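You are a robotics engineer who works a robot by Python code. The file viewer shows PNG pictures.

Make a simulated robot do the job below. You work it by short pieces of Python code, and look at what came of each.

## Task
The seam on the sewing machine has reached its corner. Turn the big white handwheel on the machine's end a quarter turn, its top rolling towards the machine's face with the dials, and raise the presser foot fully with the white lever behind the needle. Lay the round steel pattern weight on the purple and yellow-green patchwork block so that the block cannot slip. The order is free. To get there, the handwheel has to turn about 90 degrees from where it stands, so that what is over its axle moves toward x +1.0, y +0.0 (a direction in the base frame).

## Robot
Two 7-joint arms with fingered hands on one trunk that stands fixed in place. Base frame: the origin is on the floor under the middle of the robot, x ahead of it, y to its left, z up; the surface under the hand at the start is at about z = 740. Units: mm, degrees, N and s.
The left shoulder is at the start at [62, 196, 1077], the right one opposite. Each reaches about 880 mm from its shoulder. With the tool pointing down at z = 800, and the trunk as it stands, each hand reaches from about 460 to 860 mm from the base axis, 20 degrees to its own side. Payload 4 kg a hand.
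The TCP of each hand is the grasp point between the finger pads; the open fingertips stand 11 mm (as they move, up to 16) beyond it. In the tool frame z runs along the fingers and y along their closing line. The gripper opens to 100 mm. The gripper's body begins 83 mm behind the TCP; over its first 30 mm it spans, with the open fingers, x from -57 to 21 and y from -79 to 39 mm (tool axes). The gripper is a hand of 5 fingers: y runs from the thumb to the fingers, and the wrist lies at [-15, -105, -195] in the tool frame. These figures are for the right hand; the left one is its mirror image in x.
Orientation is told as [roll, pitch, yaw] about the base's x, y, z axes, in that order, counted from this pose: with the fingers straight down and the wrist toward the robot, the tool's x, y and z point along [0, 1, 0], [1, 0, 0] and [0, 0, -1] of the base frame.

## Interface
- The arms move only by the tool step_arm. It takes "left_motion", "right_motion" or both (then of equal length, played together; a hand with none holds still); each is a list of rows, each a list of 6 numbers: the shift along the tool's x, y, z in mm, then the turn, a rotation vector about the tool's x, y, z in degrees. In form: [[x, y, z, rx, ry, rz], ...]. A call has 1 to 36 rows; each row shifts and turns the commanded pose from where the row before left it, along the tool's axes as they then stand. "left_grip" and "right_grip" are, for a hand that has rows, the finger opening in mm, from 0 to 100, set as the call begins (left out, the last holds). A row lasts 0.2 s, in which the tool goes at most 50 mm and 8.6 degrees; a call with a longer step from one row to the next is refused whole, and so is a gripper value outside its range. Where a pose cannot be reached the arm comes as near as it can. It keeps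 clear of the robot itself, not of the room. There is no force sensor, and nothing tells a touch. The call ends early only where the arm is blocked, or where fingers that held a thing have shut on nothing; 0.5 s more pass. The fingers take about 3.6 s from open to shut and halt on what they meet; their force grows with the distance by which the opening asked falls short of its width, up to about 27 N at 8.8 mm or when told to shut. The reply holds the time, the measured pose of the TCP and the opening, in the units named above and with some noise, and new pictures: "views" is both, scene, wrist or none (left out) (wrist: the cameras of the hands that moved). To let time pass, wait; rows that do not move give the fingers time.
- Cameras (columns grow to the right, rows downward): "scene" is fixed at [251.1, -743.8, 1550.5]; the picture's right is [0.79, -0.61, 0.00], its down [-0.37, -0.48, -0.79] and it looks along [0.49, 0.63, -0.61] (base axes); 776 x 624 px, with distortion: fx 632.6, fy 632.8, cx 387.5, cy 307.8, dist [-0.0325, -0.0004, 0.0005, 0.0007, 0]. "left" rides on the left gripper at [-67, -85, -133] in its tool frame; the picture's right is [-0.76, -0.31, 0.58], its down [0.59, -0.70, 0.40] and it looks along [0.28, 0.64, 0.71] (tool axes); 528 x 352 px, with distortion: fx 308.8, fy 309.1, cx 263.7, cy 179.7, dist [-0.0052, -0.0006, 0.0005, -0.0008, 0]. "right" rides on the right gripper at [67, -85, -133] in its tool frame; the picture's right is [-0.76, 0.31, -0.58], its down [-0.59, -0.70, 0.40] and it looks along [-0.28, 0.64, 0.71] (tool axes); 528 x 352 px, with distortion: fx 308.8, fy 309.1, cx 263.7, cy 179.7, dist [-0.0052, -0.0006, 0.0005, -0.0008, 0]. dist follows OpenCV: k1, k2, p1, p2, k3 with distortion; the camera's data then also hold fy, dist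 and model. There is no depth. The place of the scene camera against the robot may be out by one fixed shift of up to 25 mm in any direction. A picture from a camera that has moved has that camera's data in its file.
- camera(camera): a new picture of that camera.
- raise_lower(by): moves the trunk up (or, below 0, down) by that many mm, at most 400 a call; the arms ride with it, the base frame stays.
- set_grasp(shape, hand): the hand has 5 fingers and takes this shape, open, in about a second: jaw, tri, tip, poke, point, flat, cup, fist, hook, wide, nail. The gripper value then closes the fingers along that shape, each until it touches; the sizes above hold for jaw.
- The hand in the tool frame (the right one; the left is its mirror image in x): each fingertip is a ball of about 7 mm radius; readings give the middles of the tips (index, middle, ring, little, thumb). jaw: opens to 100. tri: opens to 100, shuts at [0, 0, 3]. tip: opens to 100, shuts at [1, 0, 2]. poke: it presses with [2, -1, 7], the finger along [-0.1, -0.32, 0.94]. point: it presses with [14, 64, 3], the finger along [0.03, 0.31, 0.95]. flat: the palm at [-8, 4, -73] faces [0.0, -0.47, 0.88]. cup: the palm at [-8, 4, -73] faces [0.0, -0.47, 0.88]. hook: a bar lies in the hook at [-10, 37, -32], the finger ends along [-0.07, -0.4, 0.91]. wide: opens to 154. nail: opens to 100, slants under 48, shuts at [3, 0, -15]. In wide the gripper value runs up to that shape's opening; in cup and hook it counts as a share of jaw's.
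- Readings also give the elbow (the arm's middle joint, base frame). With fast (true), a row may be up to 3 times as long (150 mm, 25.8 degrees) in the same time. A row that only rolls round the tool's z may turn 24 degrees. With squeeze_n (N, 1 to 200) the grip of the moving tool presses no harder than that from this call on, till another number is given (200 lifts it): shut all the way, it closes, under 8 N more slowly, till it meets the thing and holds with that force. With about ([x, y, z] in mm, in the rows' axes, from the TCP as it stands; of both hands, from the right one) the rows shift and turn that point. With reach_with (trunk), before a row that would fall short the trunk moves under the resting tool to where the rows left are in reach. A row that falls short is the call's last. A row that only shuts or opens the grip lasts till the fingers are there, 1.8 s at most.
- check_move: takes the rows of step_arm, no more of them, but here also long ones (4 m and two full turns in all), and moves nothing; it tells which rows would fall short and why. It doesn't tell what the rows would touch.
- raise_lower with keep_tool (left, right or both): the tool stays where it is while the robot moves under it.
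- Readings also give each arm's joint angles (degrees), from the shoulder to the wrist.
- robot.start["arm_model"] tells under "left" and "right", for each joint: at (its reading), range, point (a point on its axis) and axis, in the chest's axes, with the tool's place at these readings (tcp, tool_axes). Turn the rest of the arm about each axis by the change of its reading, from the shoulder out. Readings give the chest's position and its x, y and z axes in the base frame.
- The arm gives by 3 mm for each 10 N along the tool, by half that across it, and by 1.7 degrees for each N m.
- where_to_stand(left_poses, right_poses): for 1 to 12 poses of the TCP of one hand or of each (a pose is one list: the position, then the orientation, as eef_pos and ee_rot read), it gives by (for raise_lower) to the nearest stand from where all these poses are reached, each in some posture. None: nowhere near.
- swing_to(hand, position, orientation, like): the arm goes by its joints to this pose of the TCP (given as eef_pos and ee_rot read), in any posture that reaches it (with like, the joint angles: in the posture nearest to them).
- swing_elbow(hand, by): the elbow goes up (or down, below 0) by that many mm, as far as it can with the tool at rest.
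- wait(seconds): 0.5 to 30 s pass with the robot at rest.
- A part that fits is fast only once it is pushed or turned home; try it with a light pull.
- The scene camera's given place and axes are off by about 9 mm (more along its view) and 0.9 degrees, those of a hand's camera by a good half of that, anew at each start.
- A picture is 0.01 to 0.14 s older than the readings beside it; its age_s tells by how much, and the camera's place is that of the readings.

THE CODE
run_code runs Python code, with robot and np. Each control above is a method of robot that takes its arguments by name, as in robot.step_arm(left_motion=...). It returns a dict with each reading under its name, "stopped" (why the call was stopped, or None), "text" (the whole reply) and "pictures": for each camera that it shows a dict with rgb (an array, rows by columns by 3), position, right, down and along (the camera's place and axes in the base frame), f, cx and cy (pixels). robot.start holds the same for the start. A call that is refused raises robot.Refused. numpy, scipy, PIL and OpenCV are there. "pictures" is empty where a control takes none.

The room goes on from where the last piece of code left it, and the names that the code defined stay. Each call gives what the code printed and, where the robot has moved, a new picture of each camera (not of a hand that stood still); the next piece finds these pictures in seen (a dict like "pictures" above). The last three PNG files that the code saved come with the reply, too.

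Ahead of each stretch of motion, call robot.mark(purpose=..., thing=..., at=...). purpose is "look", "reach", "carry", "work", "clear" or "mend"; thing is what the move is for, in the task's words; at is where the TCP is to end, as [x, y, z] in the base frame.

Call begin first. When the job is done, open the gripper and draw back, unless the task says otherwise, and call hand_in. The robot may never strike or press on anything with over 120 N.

Request:
begin()

```text
The code runs in /workdir/runs/start0.
time: 0.0
left_eef_pos: [521.1, 89.6, 1187.8]
left_ee_rot: [0.1, 0.0, 0.2]
left_finger_gap: 99.6
left_shape: jaw
left_fingertips: [[-6.3, 54.8, -0.5], [11.5, 57.0, 3.7], [27.9, 58.4, -0.1], [42.3, 53.0, -21.2], [0.7, -57.5, 3.1]]
left_joint angles: [114.4, 29.2, -55.8, 98.6, 74.1, -115.2, 60.3]
left_elbow: [356.1, 344.1, 1182.4]
right_eef_pos: [551.8, -323.4, 1091.7]
right_ee_rot: [0.0, 0.0, 0.1]
right_finger_gap: 100.1
right_shape: jaw
right_fingertips: [[5.9, 55.3, -0.1], [-10.9, 57.2, 3.7], [-28.1, 56.5, -0.5], [-43.0, 53.4, -21.2], [0.1, -58.6, 2.5]]
right_joint angles: [80.4, 49.7, -23.4, 102.6, 60.5, -113.0, 26.9]
right_elbow: [292.2, -449.3, 1034.2]
trunk travel left (down, up): [-276.0, 471.0]
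chest position: [43.1, -0.8, 1079.2]
chest axes: [[0.9899, 0.0004, -0.142], [-0.0004, 1.0, 0.0001], [0.142, 0.0, 0.9899]]
at 0 s; pictures: scene, right, left
```

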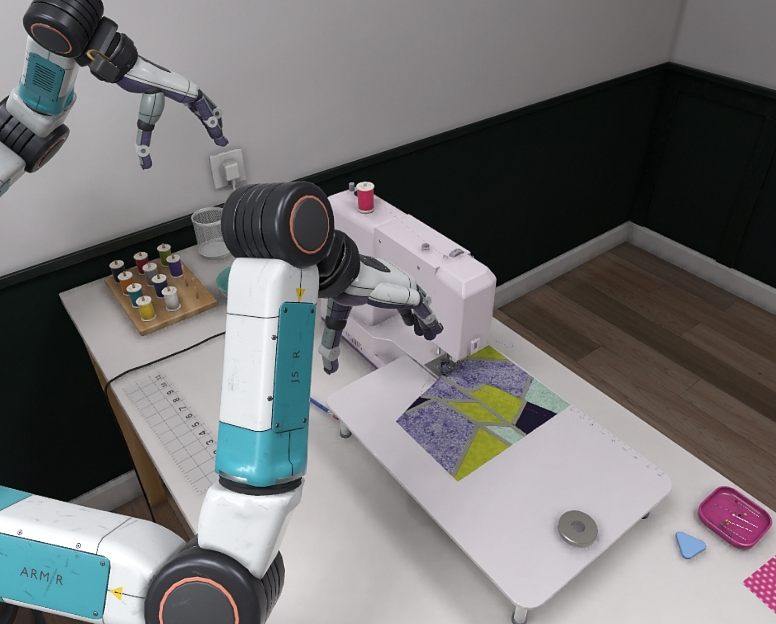

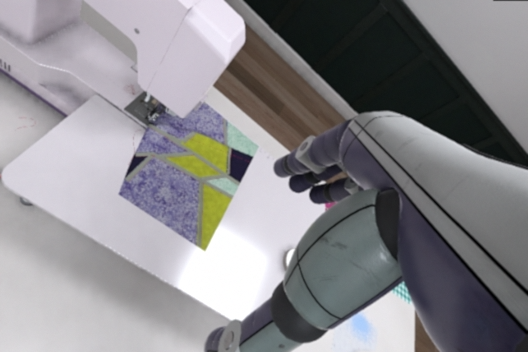

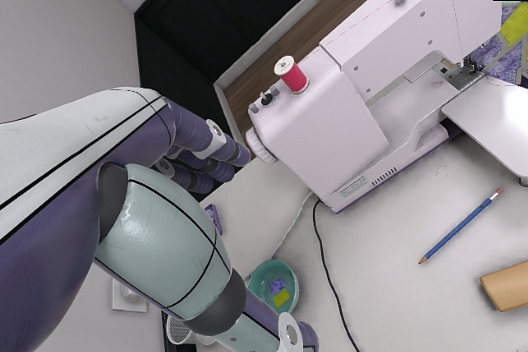

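```python
import cv2, json
from PIL import Image
np.set_printoptions(precision=3, suppress=True, linewidth=160)
S=robot.start
print([k for k in S.keys()])
for k,p in S['pictures'].items():
    print(k,{a:(b if a!='rgb' else b.shape) for a,b in p.items()})
print(S['arm_model'])
def crop(p,box,s,name):
    im=Image.fromarray(p['rgb'] if isinstance(p,dict) else p).crop(box)
    im=im.resize((im.width*s,im.height*s),Image.BICUBIC); im.save(name)
P0=S['pictures']
crop(P0['scene'],(300,160,600,490),4,'a.png')
crop(P0['right'],(60,0,320,260),4,'b.png')
crop(P0['left'],(220,0,528,230),4,'c.png')
```

```text
['stopped', 'text', 'time', 'left_eef_pos', 'left_ee_rot', 'left_finger_gap', 'left_shape', 'left_fingertips', 'left_joint angles', 'left_elbow', 'right_eef_pos', 'right_ee_rot', 'right_finger_gap', 'right_shape', 'right_fingertips', 'right_joint angles', 'right_elbow', 'trunk travel left (down, up)', 'chest position', 'chest axes', 'pictures', 'arm_model']
scene {'position': array([ 251.1, -743.8, 1550.5]), 'right': array([ 0.79 , -0.613,  0.   ]), 'down': array([-0.373, -0.481, -0.793]), 'along': array([ 0.486,  0.626, -0.609]), 'f': 632.6, 'cx': 387.5, 'cy': 307.8, 'fy': 632.8, 'dist': array([-0.033, -0.   ,  0.001,  0.001,  0.   ]), 'model': 'radial', 'age_s': 0.084, 'rgb': (624, 776, 3)}
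right {'position': array([ 466.2, -258.2, 1224.4]), 'right': array([ 0.308, -0.757,  0.577]), 'down': array([-0.702, -0.59 , -0.399]), 'along': array([ 0.642, -0.282, -0.713]), 'f': 308.8, 'cx': 263.7, 'cy': 179.7, 'fy': 309.1, 'dist': array([-0.005, -0.001,  0.001, -0.001,  0.   ]), 'model': 'radial', 'age_s': 0.094, 'rgb': (352, 528, 3)}
left {'position': array([ 435.5,   23. , 1322. ]), 'right': array([-0.305, -0.758, -0.577]), 'down': array([-0.704,  0.587, -0.399]), 'along': array([ 0.641,  0.284, -0.713]), 'f': 308.8, 'cx': 263.7, 'cy': 179.7, 'fy': 309.1, 'dist': array([-0.005, -0.001,  0.001, -0.001,  0.   ]), 'model': 'radial', 'age_s': 0.104, 'rgb': (352, 528, 3)}
{'left': {'at': [114.41, 29.19, -55.79, 98.56, 74.05, -115.17, 60.34], 'range': [[-66.0, 170.0], [-23.0, 147.0], [-147.0, 147.0], [2.0, 144.0], [-164.0, 164.0], [-115.0, 115.0], [-172.0, 172.0]], 'point': [[19.5, 125.3, 0.2], [19.5, 196.3, 0.2], [101.3, 246.5, 37.4], [296.3, 341.7, 144.8], [322.3, 273.4, 221.4], [325.5, 104.0, 354.4], [364.5, 104.0, 315.6]], 'axis': [[0.0, -1.0, 0.0001], [-0.4137, 0.0001, 0.9104], [-0.7948, -0.4877, -0.3611], [0.5918, -0.4909, -0.6394], [-0.0148, 0.7864, -0.6175], [-0.6123, -0.4953, -0.6162], [-0.7092, -0.0005, 0.7051]], 'slides': [False, False, False, False, False, False, False], 'tcp': [457.4, 89.0, 176.4], 'tool_axes': [[-0.0007, 1.0, 0.0], [0.9899, 0.0006, 0.142], [0.142, 0.0001, -0.9899]]}, 'right': {'at': [80.37, 49.71, -23.43, 102.6, 60.48, -112.96, 26.91], 'range': [[-66.0, 170.0], [-23.0, 147.0], [-147.0, 147.0], [2.0, 144.0], [-164.0, 164.0], [-115.0, 115.0], [-172.0, 172.0]], 'point': [[19.5, -125.1, 0.3], [19.5, -196.1, 0.3], [85.1, -274.7, -10.8], [252.1, -450.1, -10.8], [304.6, -428.7, 78.6], [369.7, -338.8, 263.2], [408.7, -338.7, 224.4]], 'axis': [[0.0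, -1.0, 0.0001], [-0.1669, -0.0001, -0.986], [0.6376, -0.7627, -0.1079], [-0.6236, -0.5933, 0.5089], [0.3022, 0.4175, 0.857], [0.3201, -0.8912, 0.3213], [0.7089, 0.0004, -0.7053]], 'slides': [False, False, False, False, False, False, False], 'tcp': [501.5, -323.7, 85.1], 'tool_axes': [[-0.001, 1.0, -0.0004], [0.9899, 0.001, 0.1417], [0.1417, -0.0003, -0.9899]]}}
at 0 s; pictures: a.png, b.png, c.png
```

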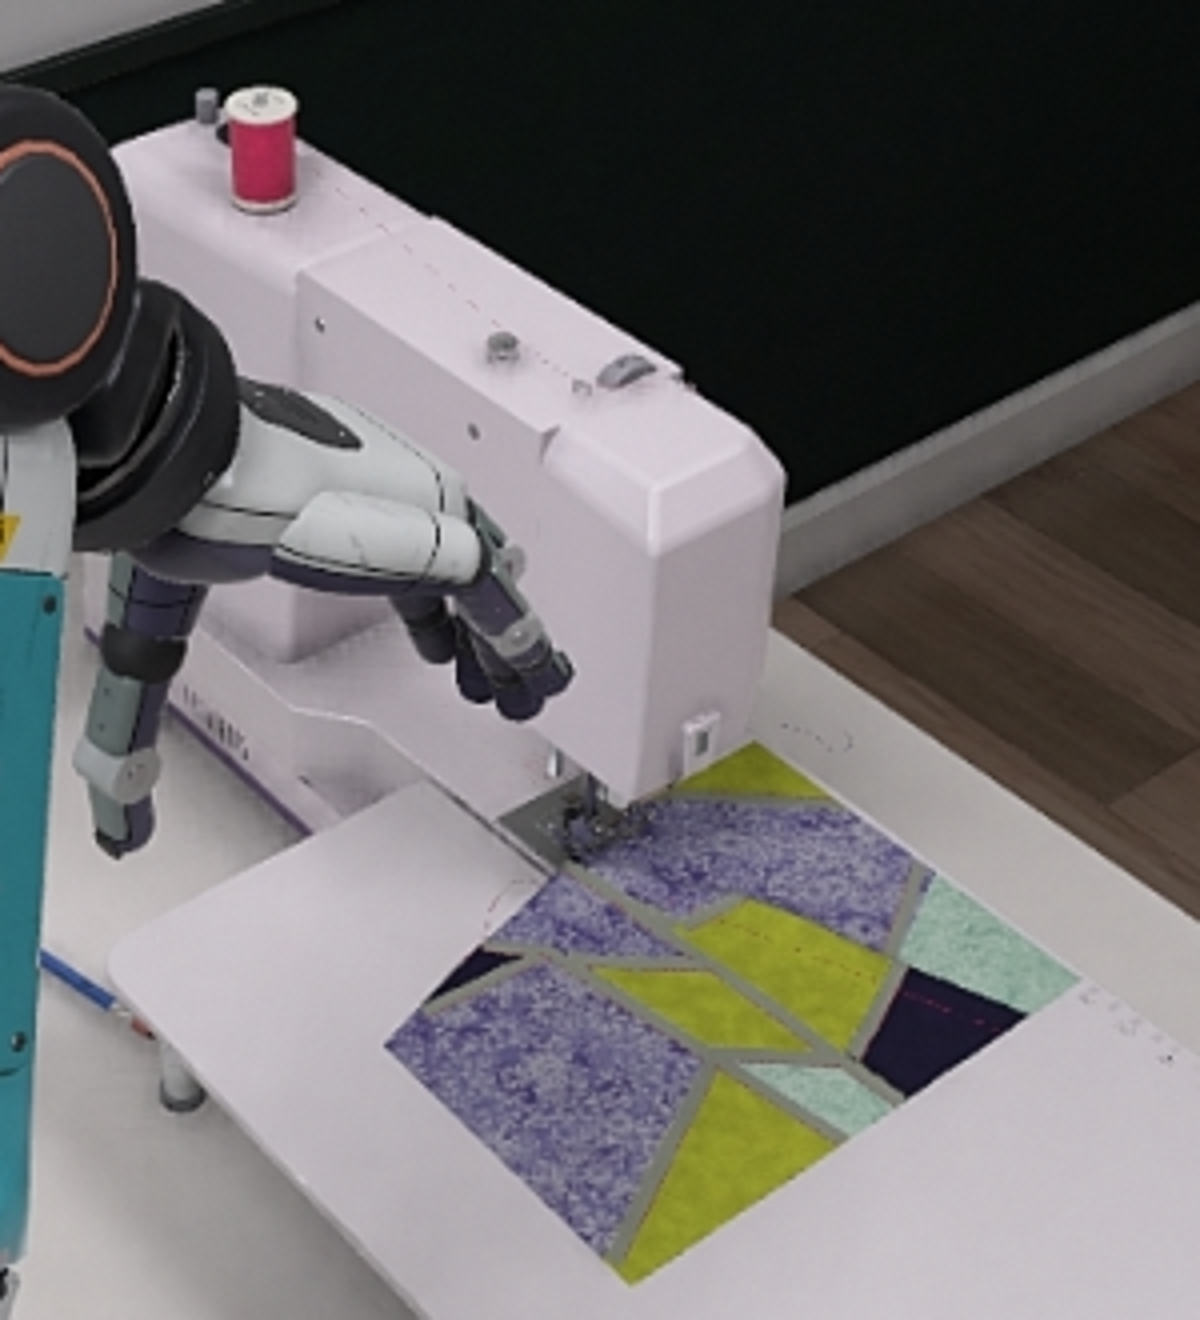

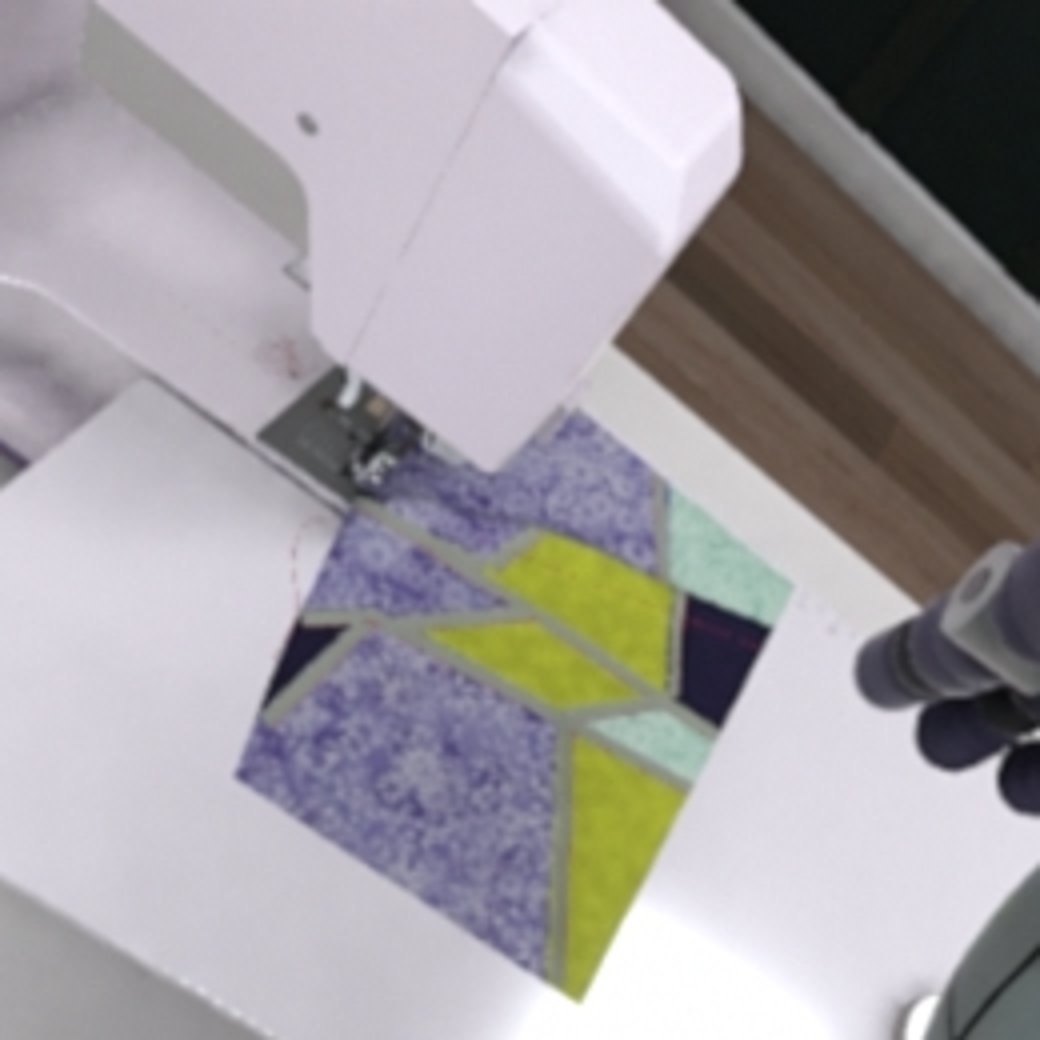

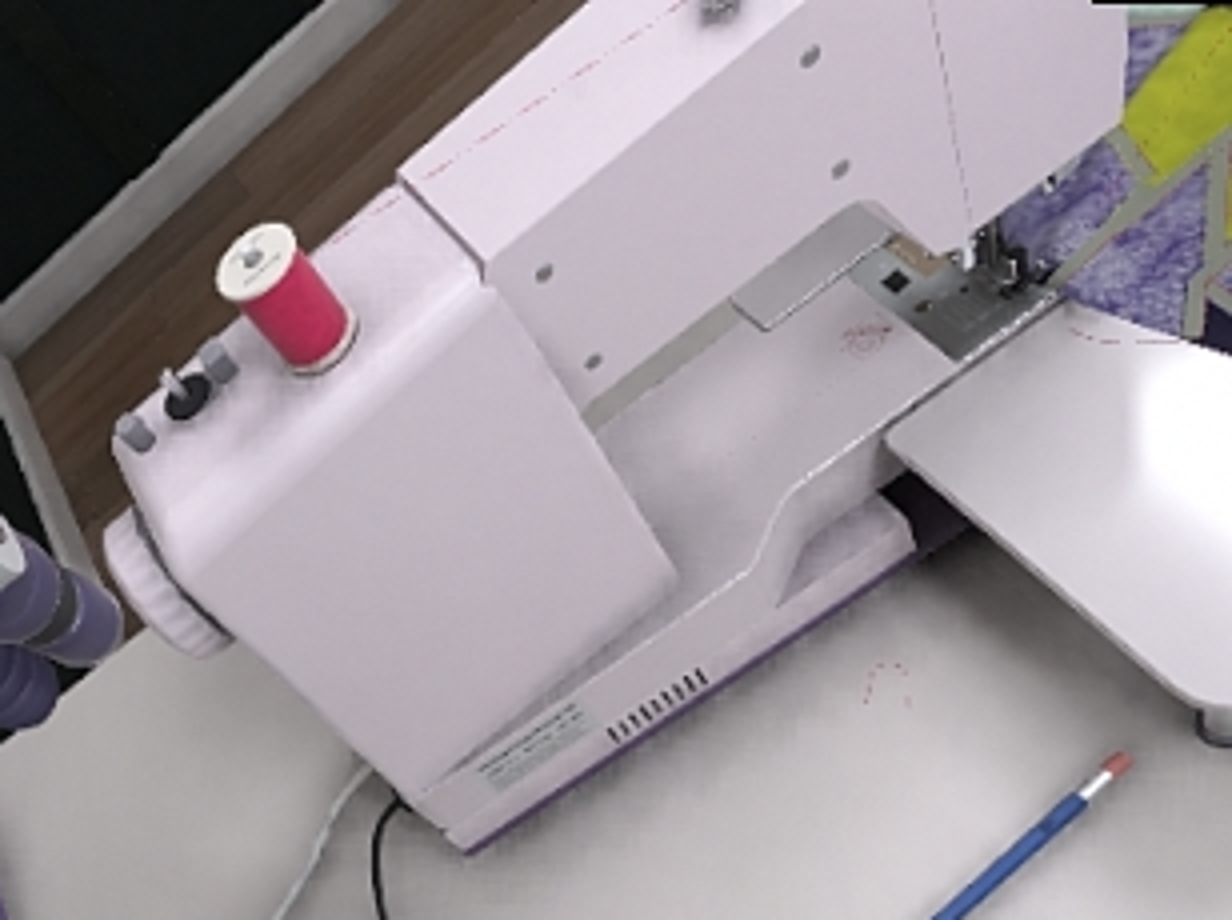

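```python
from scipy.spatial.transform import Rotation as Rot
def K(p): return np.array([[p['f'],0,p['cx']],[0,p.get('fy',p['f']),p['cy']],[0,0,1.]])
def Rc(p): return np.array([p['right'],p['down'],p['along']],float)
def ray(p,uv):
    n=cv2.undistortPoints(np.array([[uv]],float),K(p),np.array(p['dist'],float))[0,0]
    d=Rc(p).T@np.array([n[0],n[1],1]); return np.array(p['position'],float),d/np.linalg.norm(d)
def proj(p,X):
    X=np.atleast_2d(np.array(X,float)); Y=(X-p['position'])@Rc(p).T
    return cv2.projectPoints(Y,np.zeros(3),np.zeros(3),K(p),np.array(p['dist'],float))[0][:,0]
def onpl(p,uv,val,ax=2):
    o,d=ray(p,uv); return o+d*(val-o[ax])/d[ax]
def tri(*obs):
    A=np.zeros((3,3));b=np.zeros(3)
    for p,uv in obs:
        o,d=ray(p,uv);M=np.eye(3)-np.outer(d,d);A+=M;b+=M@o
    X=np.linalg.solve(A,b)
    return X,[np.round(proj(p,X)[0]-uv,1) for p,uv in obs]
def avg(cam,n=6):
    ps=[robot.camera(camera=cam)['pictures'][cam] for i in range(n)]
    p=dict(ps[-1]); p['rgb']=np.clip(np.mean([q['rgb'] for q in ps],0).round(),0,255).astype(np.uint8)
    for k in ['position','right','down','along']: p[k]=np.mean([q[k] for q in ps],0)
    return p
A0={c:avg(c) for c in ['scene','left','right']}
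from PIL import ImageDraw
def crop(p,box,s,name,pts=None,grid=10,gamma=None):
    a=p['rgb'] if isinstance(p,dict) else p
    im=Image.fromarray(a).crop(box)
    if gamma:
        b=np.array(im).astype(float); lo,hi=gamma; im=Image.fromarray(np.clip((b-lo)/(hi-lo)*255,0,255).astype(np.uint8))
    im=im.resize((im.width*s,im.height*s),Image.BICUBIC); d=ImageDraw.Draw(im)
    if grid:
        for u in range(-(-box[0]//grid)*grid,box[2],grid):
            x=(u-box[0]+.5)*s; d.line([x,0,x,6],fill='red'); d.text((x+2,6),str(u),fill='red')
        for v in range(-(-box[1]//grid)*grid,box[3],grid):
            y=(v-box[1]+.5)*s; d.line([0,y,6,y],fill='red'); d.text((8,y-4),str(v),fill='red')
    if pts is not None:
        for u,v in proj(p,pts):
            x=(u-box[0]+.5)*s;y=(v-box[1]+.5)*s; d.ellipse([x-2,y-2,x+2,y+2],outline='red')
    im.save(name)
crop(A0['scene'],(400,310,500,390),11,'a.png')
crop(A0['right'],(110,40,200,130),11,'b.png')
crop(A0['left'],(400,25,510,105),11,'c.png')
```

```text
at 0 s; pictures: a.png, b.png, c.png
```

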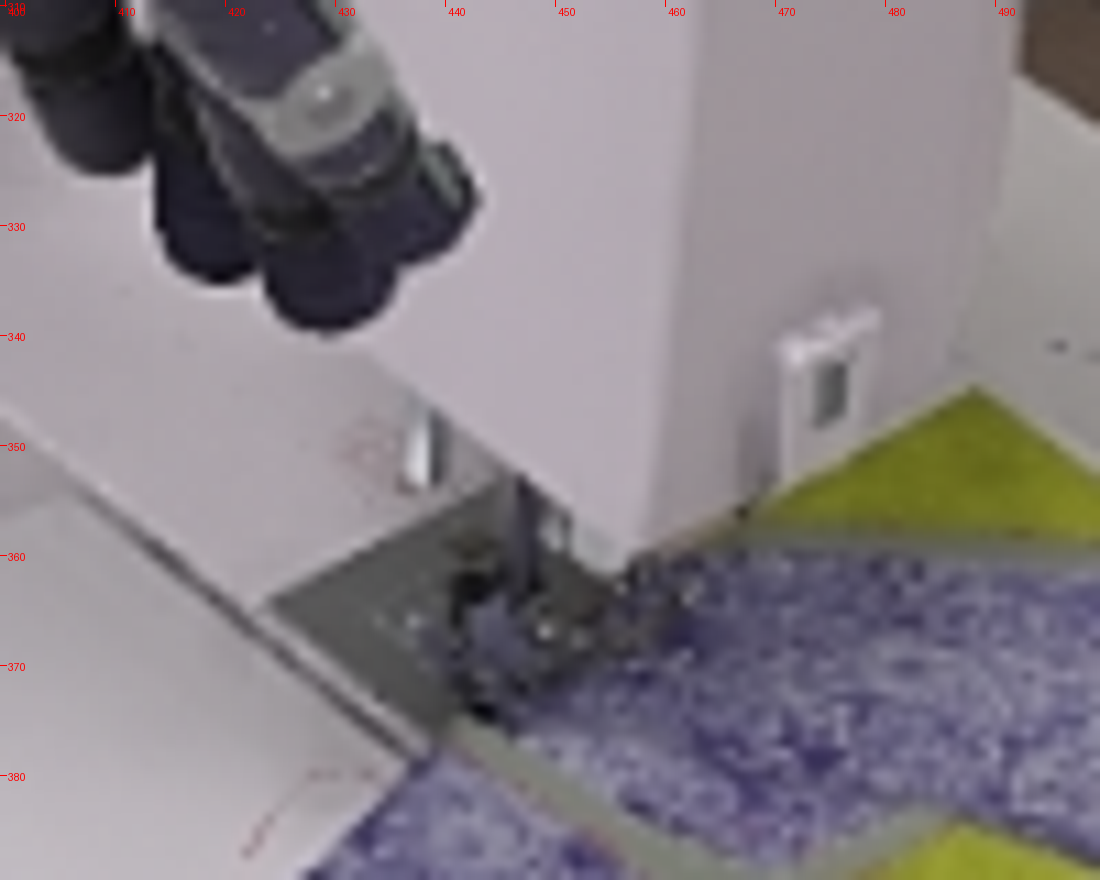

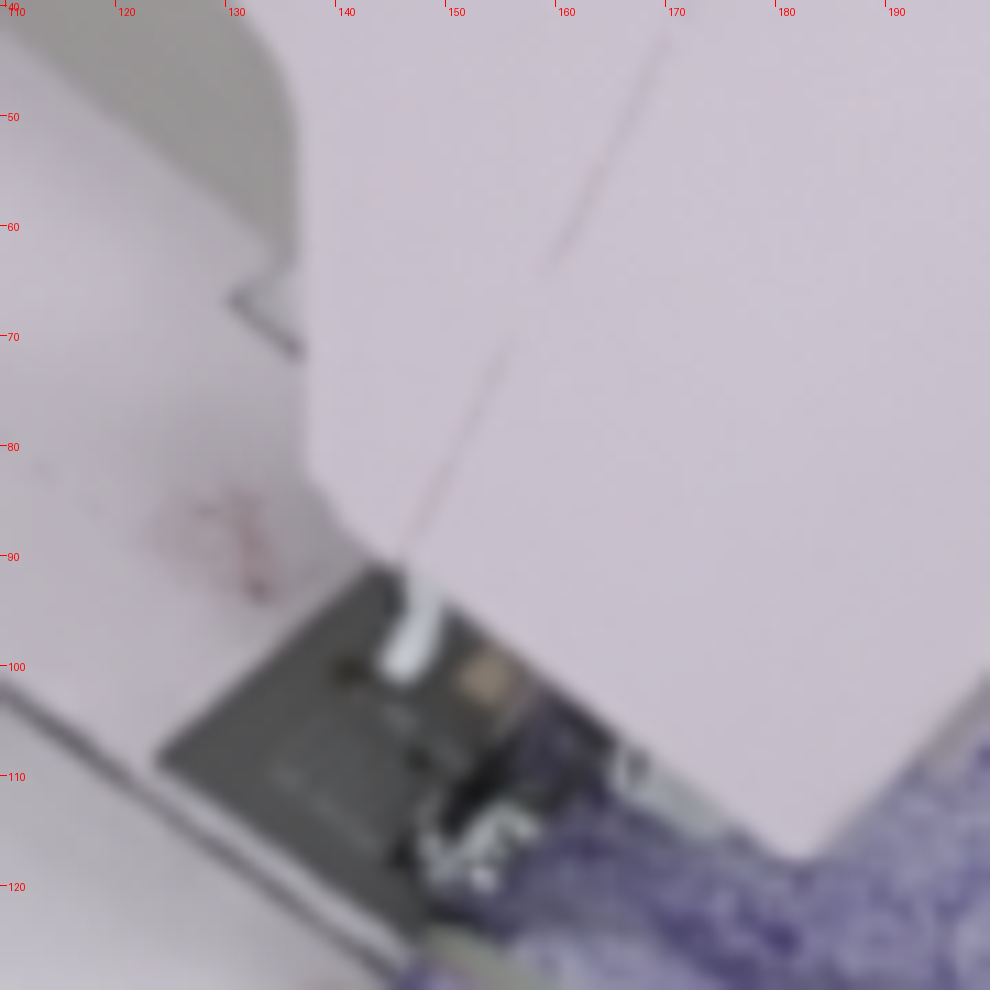

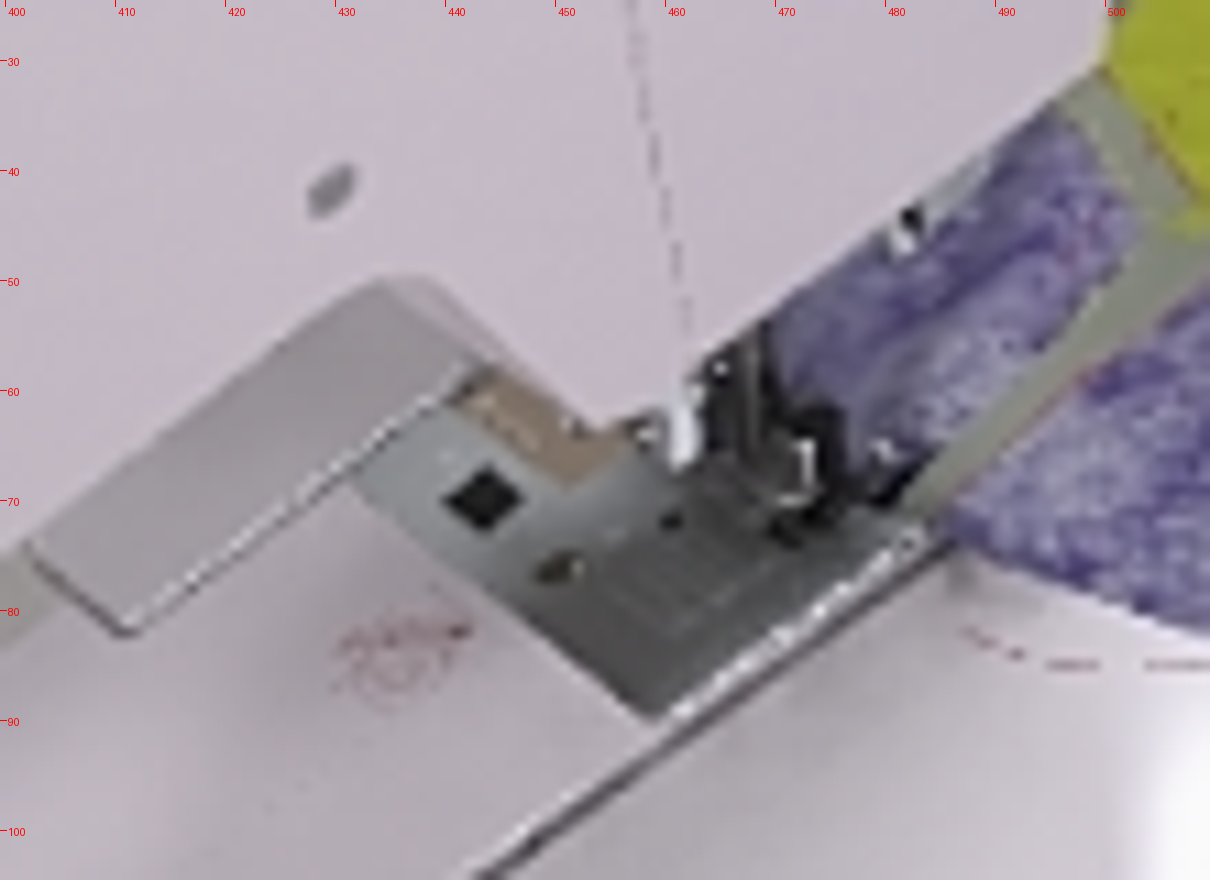

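```python
s,l,r=A0['scene'],A0['left'],A0['right']
print('plate corner',tri((s,(423.5,364.3)),(r,(123.5,108.5)),(l,(458.7,90))))
print('plate corner LR',tri((r,(123.5,108.5)),(l,(458.7,90))))
print('lever tip',tri((s,(437.7,354)),(r,(145.7,101)),(l,(461.5,67))))
print('lever tip LR',tri((r,(145.7,101)),(l,(461.5,67))))
print('seam bottom LR',tri((r,(145.5,90.5)),(l,(462.7,58))))
print('head corner',tri((s,(458.5,359.5)),(r,(182.5,118)),(l,(500,30))))
print('head corner LR',tri((r,(182.5,118)),(l,(500,30))))
print('screw low', tri((r,(136.3,30.6)),(l,(429.6,41.8))))
print('block c1',tri((s,(396,421)),(r,(118.5,193.5))))
print('block c2',tri((s,(457.7,480.7)),(r,(204.7,250.3))))
print('block c3',tri((s,(570,404.5)),(r,(258.3,146))))
crop(s,(530,490,630,570),10,'a.png')
crop(l,(230,100,310,180),12,'b.png')
crop(l,(150,140,430,352),4,'c.png',grid=20)
```

```text
plate corner (array([ 770.84 , -166.61 ,  829.012]), [array([-1.9,  3.6]), array([ 1.2, -4.1]), array([ 0.4, -0.8])])
plate corner LR (array([ 772.59 , -167.694,  820.962]), [array([ 1.1, -1.1]), array([0.8, 1.2])])
lever tip (array([ 784.144, -185.573,  857.673]), [array([-1.8,  3.8]), array([ 1.2, -4.4]), array([ 0.4, -0.7])])
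lever tip LR (array([ 786.515, -187.079,  849.41 ]), [array([ 1.2, -1.2]), array([0.8, 1.3])])
seam bottom LR (array([ 773.692, -183.653,  882.498]), [array([ 1.5, -1.5]), array([1. , 1.6])])
head corner (array([ 773.721, -241.446,  890.065]), [array([-2.6,  4.7]), array([ 1.9, -4.5]), array([-0.2, -1.2])])
head corner LR (array([ 774.4  , -243.246,  882.9  ]), [array([ 1.2, -1.2]), array([0.8, 1.4])])
screw low (array([ 776.594, -144.729,  953.22 ]), [array([ 2. , -1.9]), array([1.1, 2.1])])
block c1 (array([ 651.768, -240.579,  838.722]), [array([-3.1,  2.3]), array([ 3.5, -3.3])])
block c2 (array([ 652.515, -375.439,  835.366]), [array([-3.3,  2.8]), array([ 2.8, -3.3])])
block c3 (array([ 889.653, -377.251,  830.366]), [array([-2.1,  3.9]), array([ 1.9, -3.1])])
at 0 s; pictures: a.png, b.png, c.png
```

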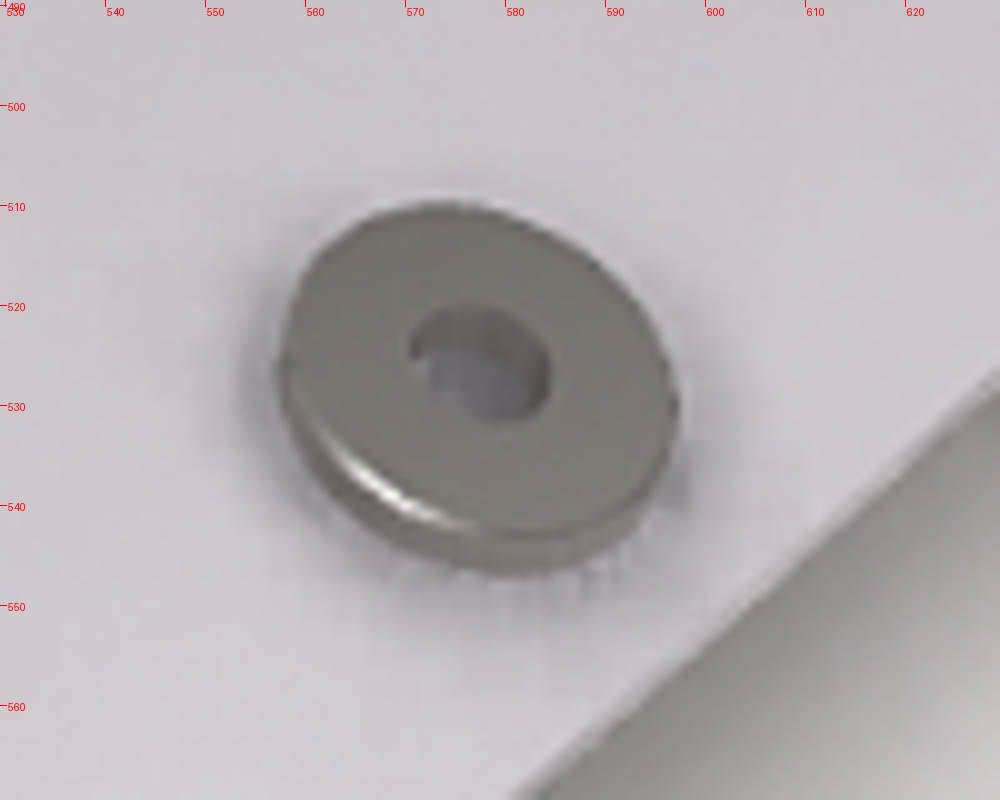

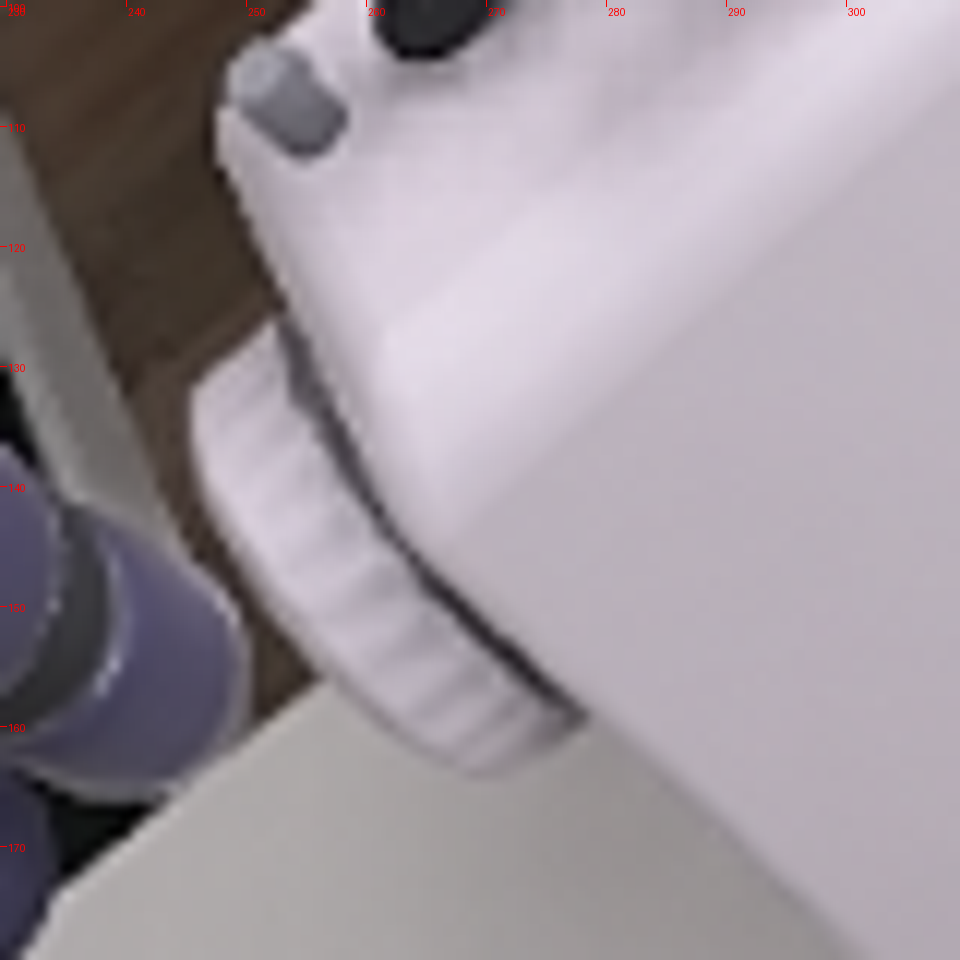

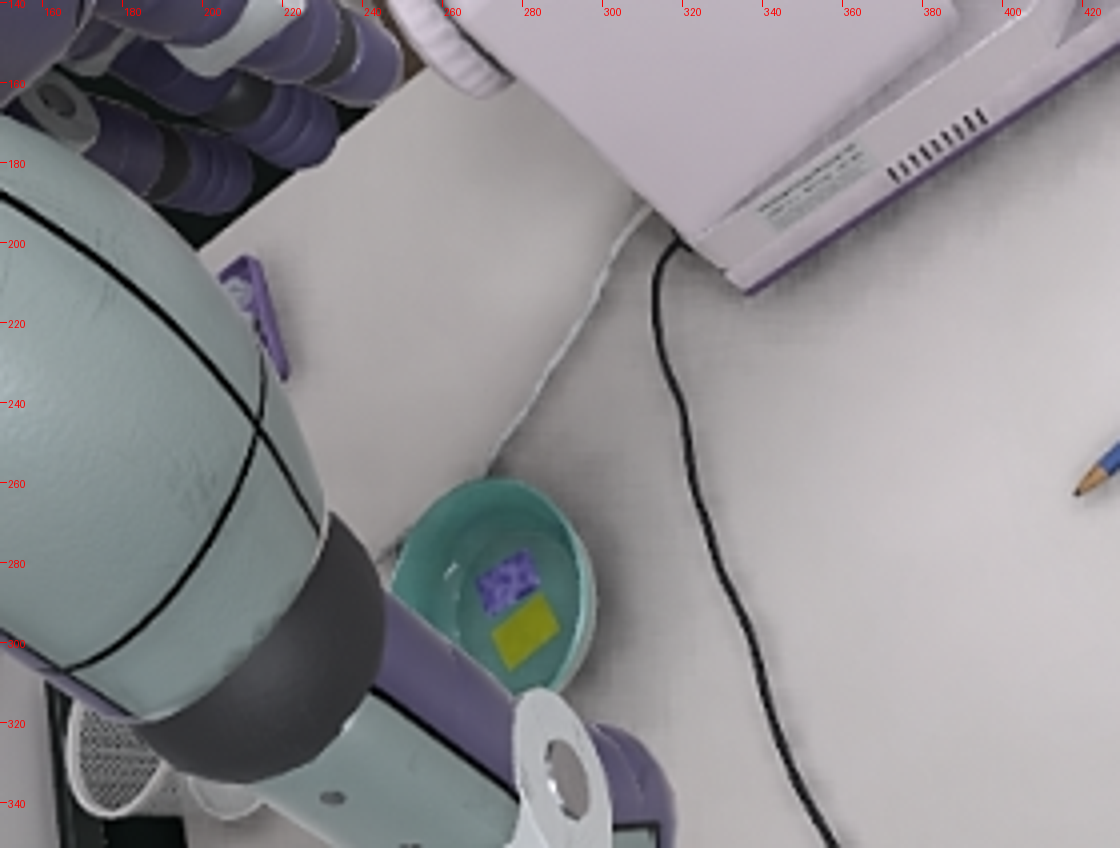

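```python
R0=np.array([[0,1,0],[1,0,0],[0,0,-1.]]).T
def Rof(e): return Rot.from_euler('xyz',e,degrees=True).as_matrix()@R0
def eul(R): return Rot.from_matrix(R@R0.T).as_euler('xyz',degrees=True)
def pose(st,h): return np.array(st[h+'_eef_pos'],float),Rof(st[h+'_ee_rot'])
def tips(st,h):
    p,R=pose(st,h); return p+np.array(st[h+'_fingertips'])@R.T
print(onpl(s,(577.5,526),830),onpl(s,(557.3,526),830),onpl(s,(597.5,530),830))
crop(s,(310,280,460,390),7,'a.png',pts=tips(S,'right'))
crop(s,(120,90,250,180),8,'b.png',pts=tips(S,'left'))
crop(r,(190,120,400,352),4,'c.png',pts=tips(S,'right'),grid=20)
print(proj(s,tips(S,'right')),proj(s,tips(S,'left')),proj(r,tips(S,'right')),proj(l,tips(S,'left')))
```

```text
[ 735.916 -520.3    830.   ] [ 715.281 -504.073  830.   ] [ 751.562 -540.112  830.   ]
[[404.981 330.162]
 [415.656 339.61 ]
 [425.272 344.942]
 [432.867 338.653]
 [324.102 377.441]] [[211.839 144.713]
 [208.339 143.187]
 [203.931 136.965]
 [193.777 121.023]
 [133.684 166.662]] [[281.666 162.713]
 [297.231 178.209]
 [319.192 191.267]
 [357.117 196.171]
 [216.182 351.421]] [[246.063 164.498]
 [229.725 180.668]
 [208.523 190.966]
 [171.54  197.703]
 [308.802 349.998]]
at 0 s; pictures: a.png, b.png, c.png
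```

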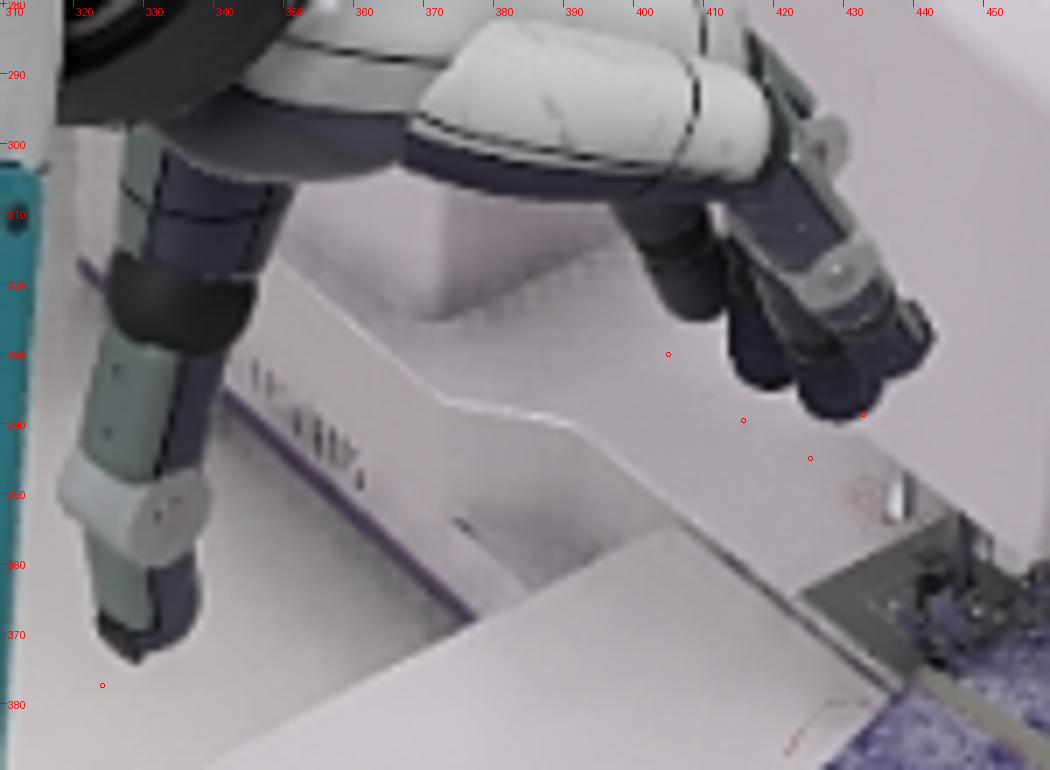

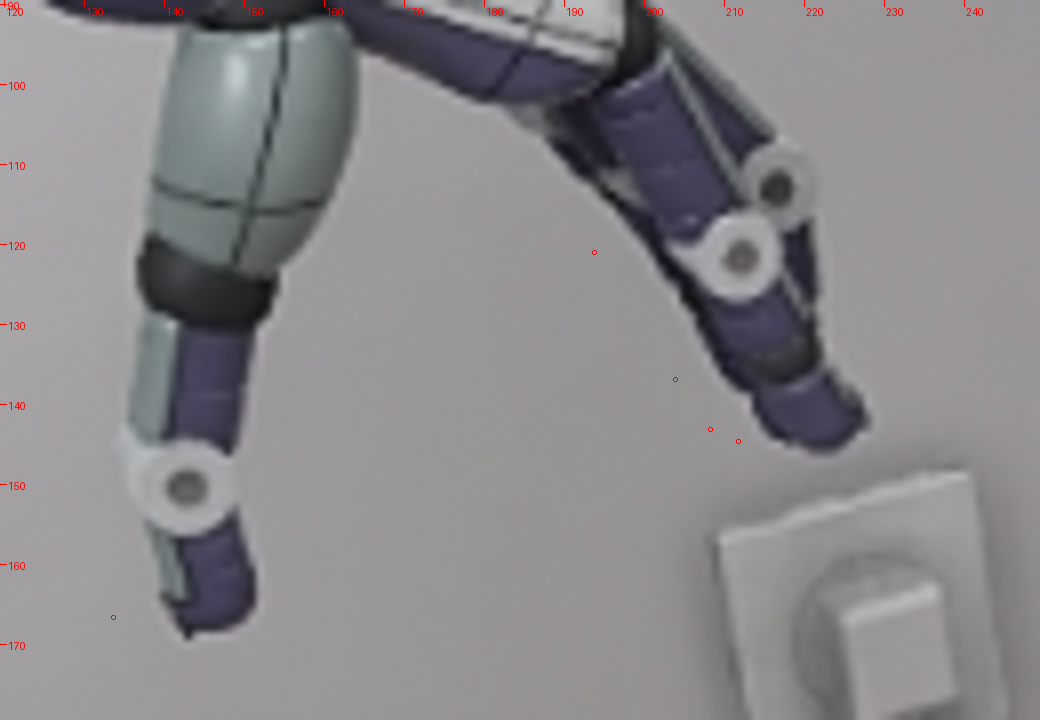

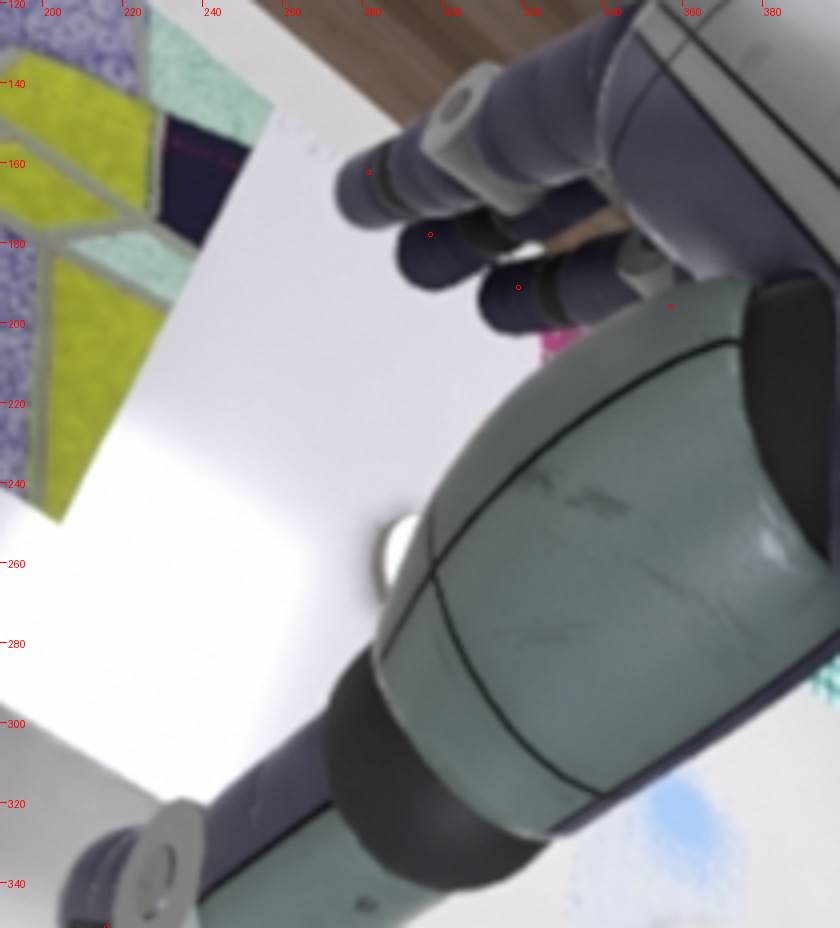

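```python
crop(l,(170,120,280,210),9,'a.png',pts=tips(S,'left'))
crop(s,(320,170,500,300),6,'b.png')
crop(l,(240,0,440,130),6,'c.png')
```

```text
at 0 s; pictures: a.png, b.png, c.png
```

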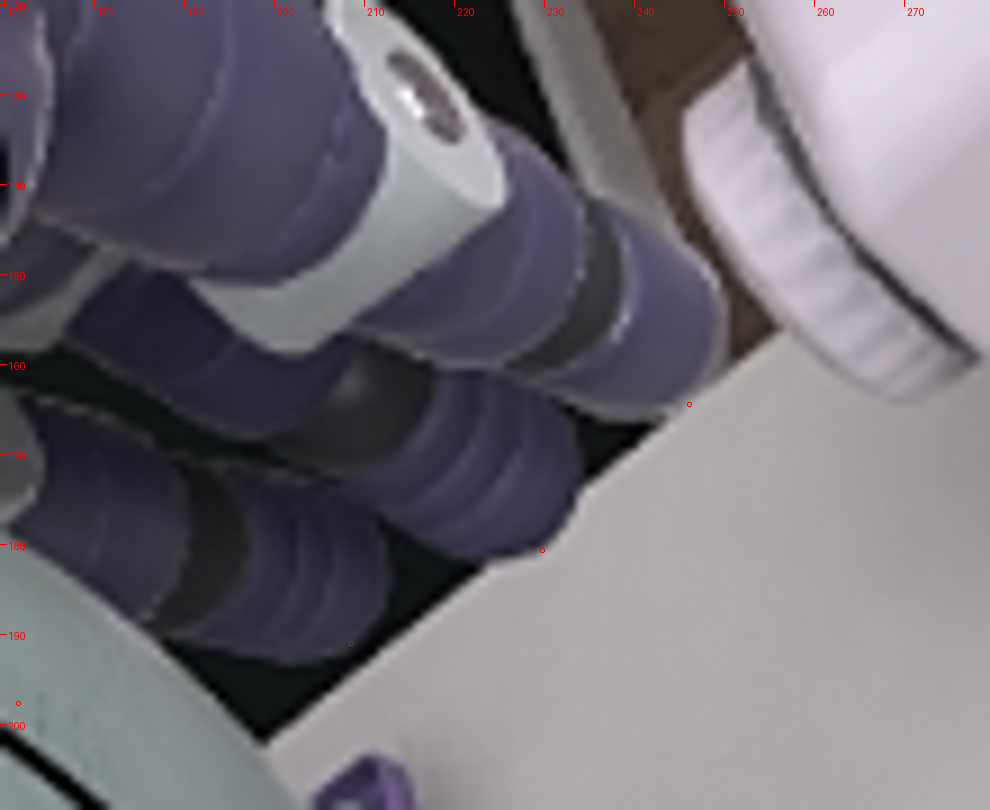

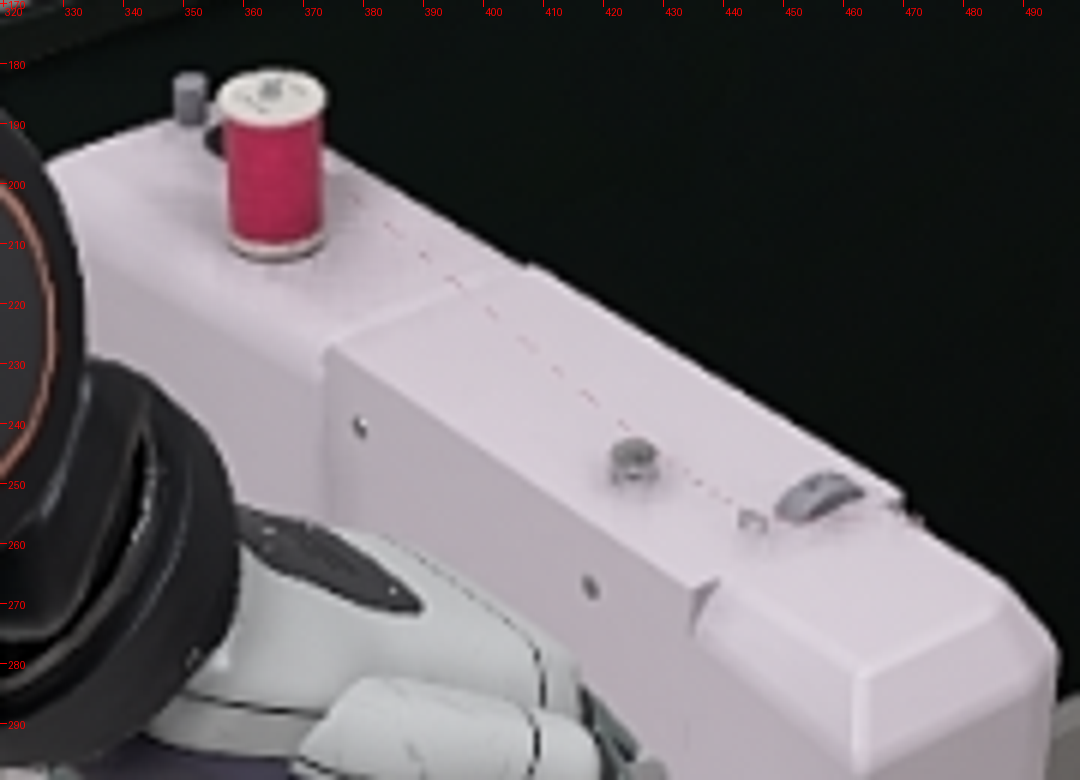

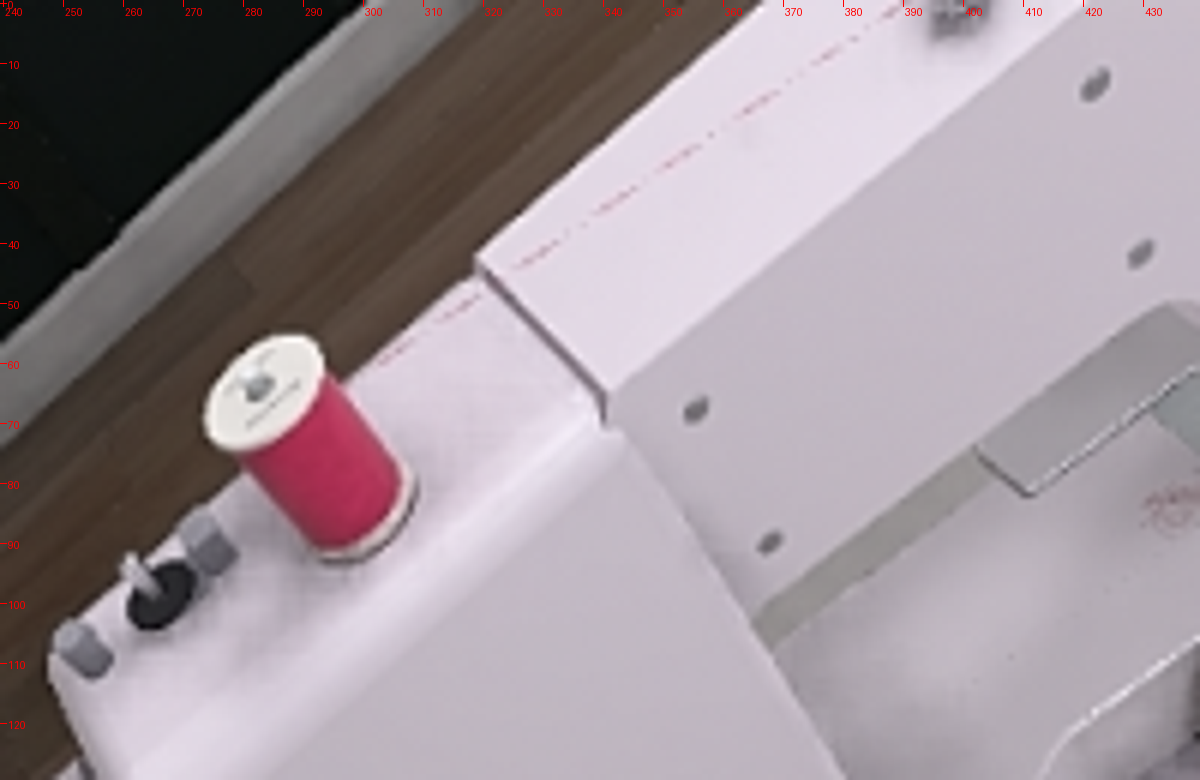

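```python
crop(s,(385,335,585,490),6,'a.png')
crop(r,(100,90,280,260),6,'b.png')
crop(l,(400,60,528,280),5,'c.png')
```

```text
at 0 s; pictures: a.png, b.png, c.png
```

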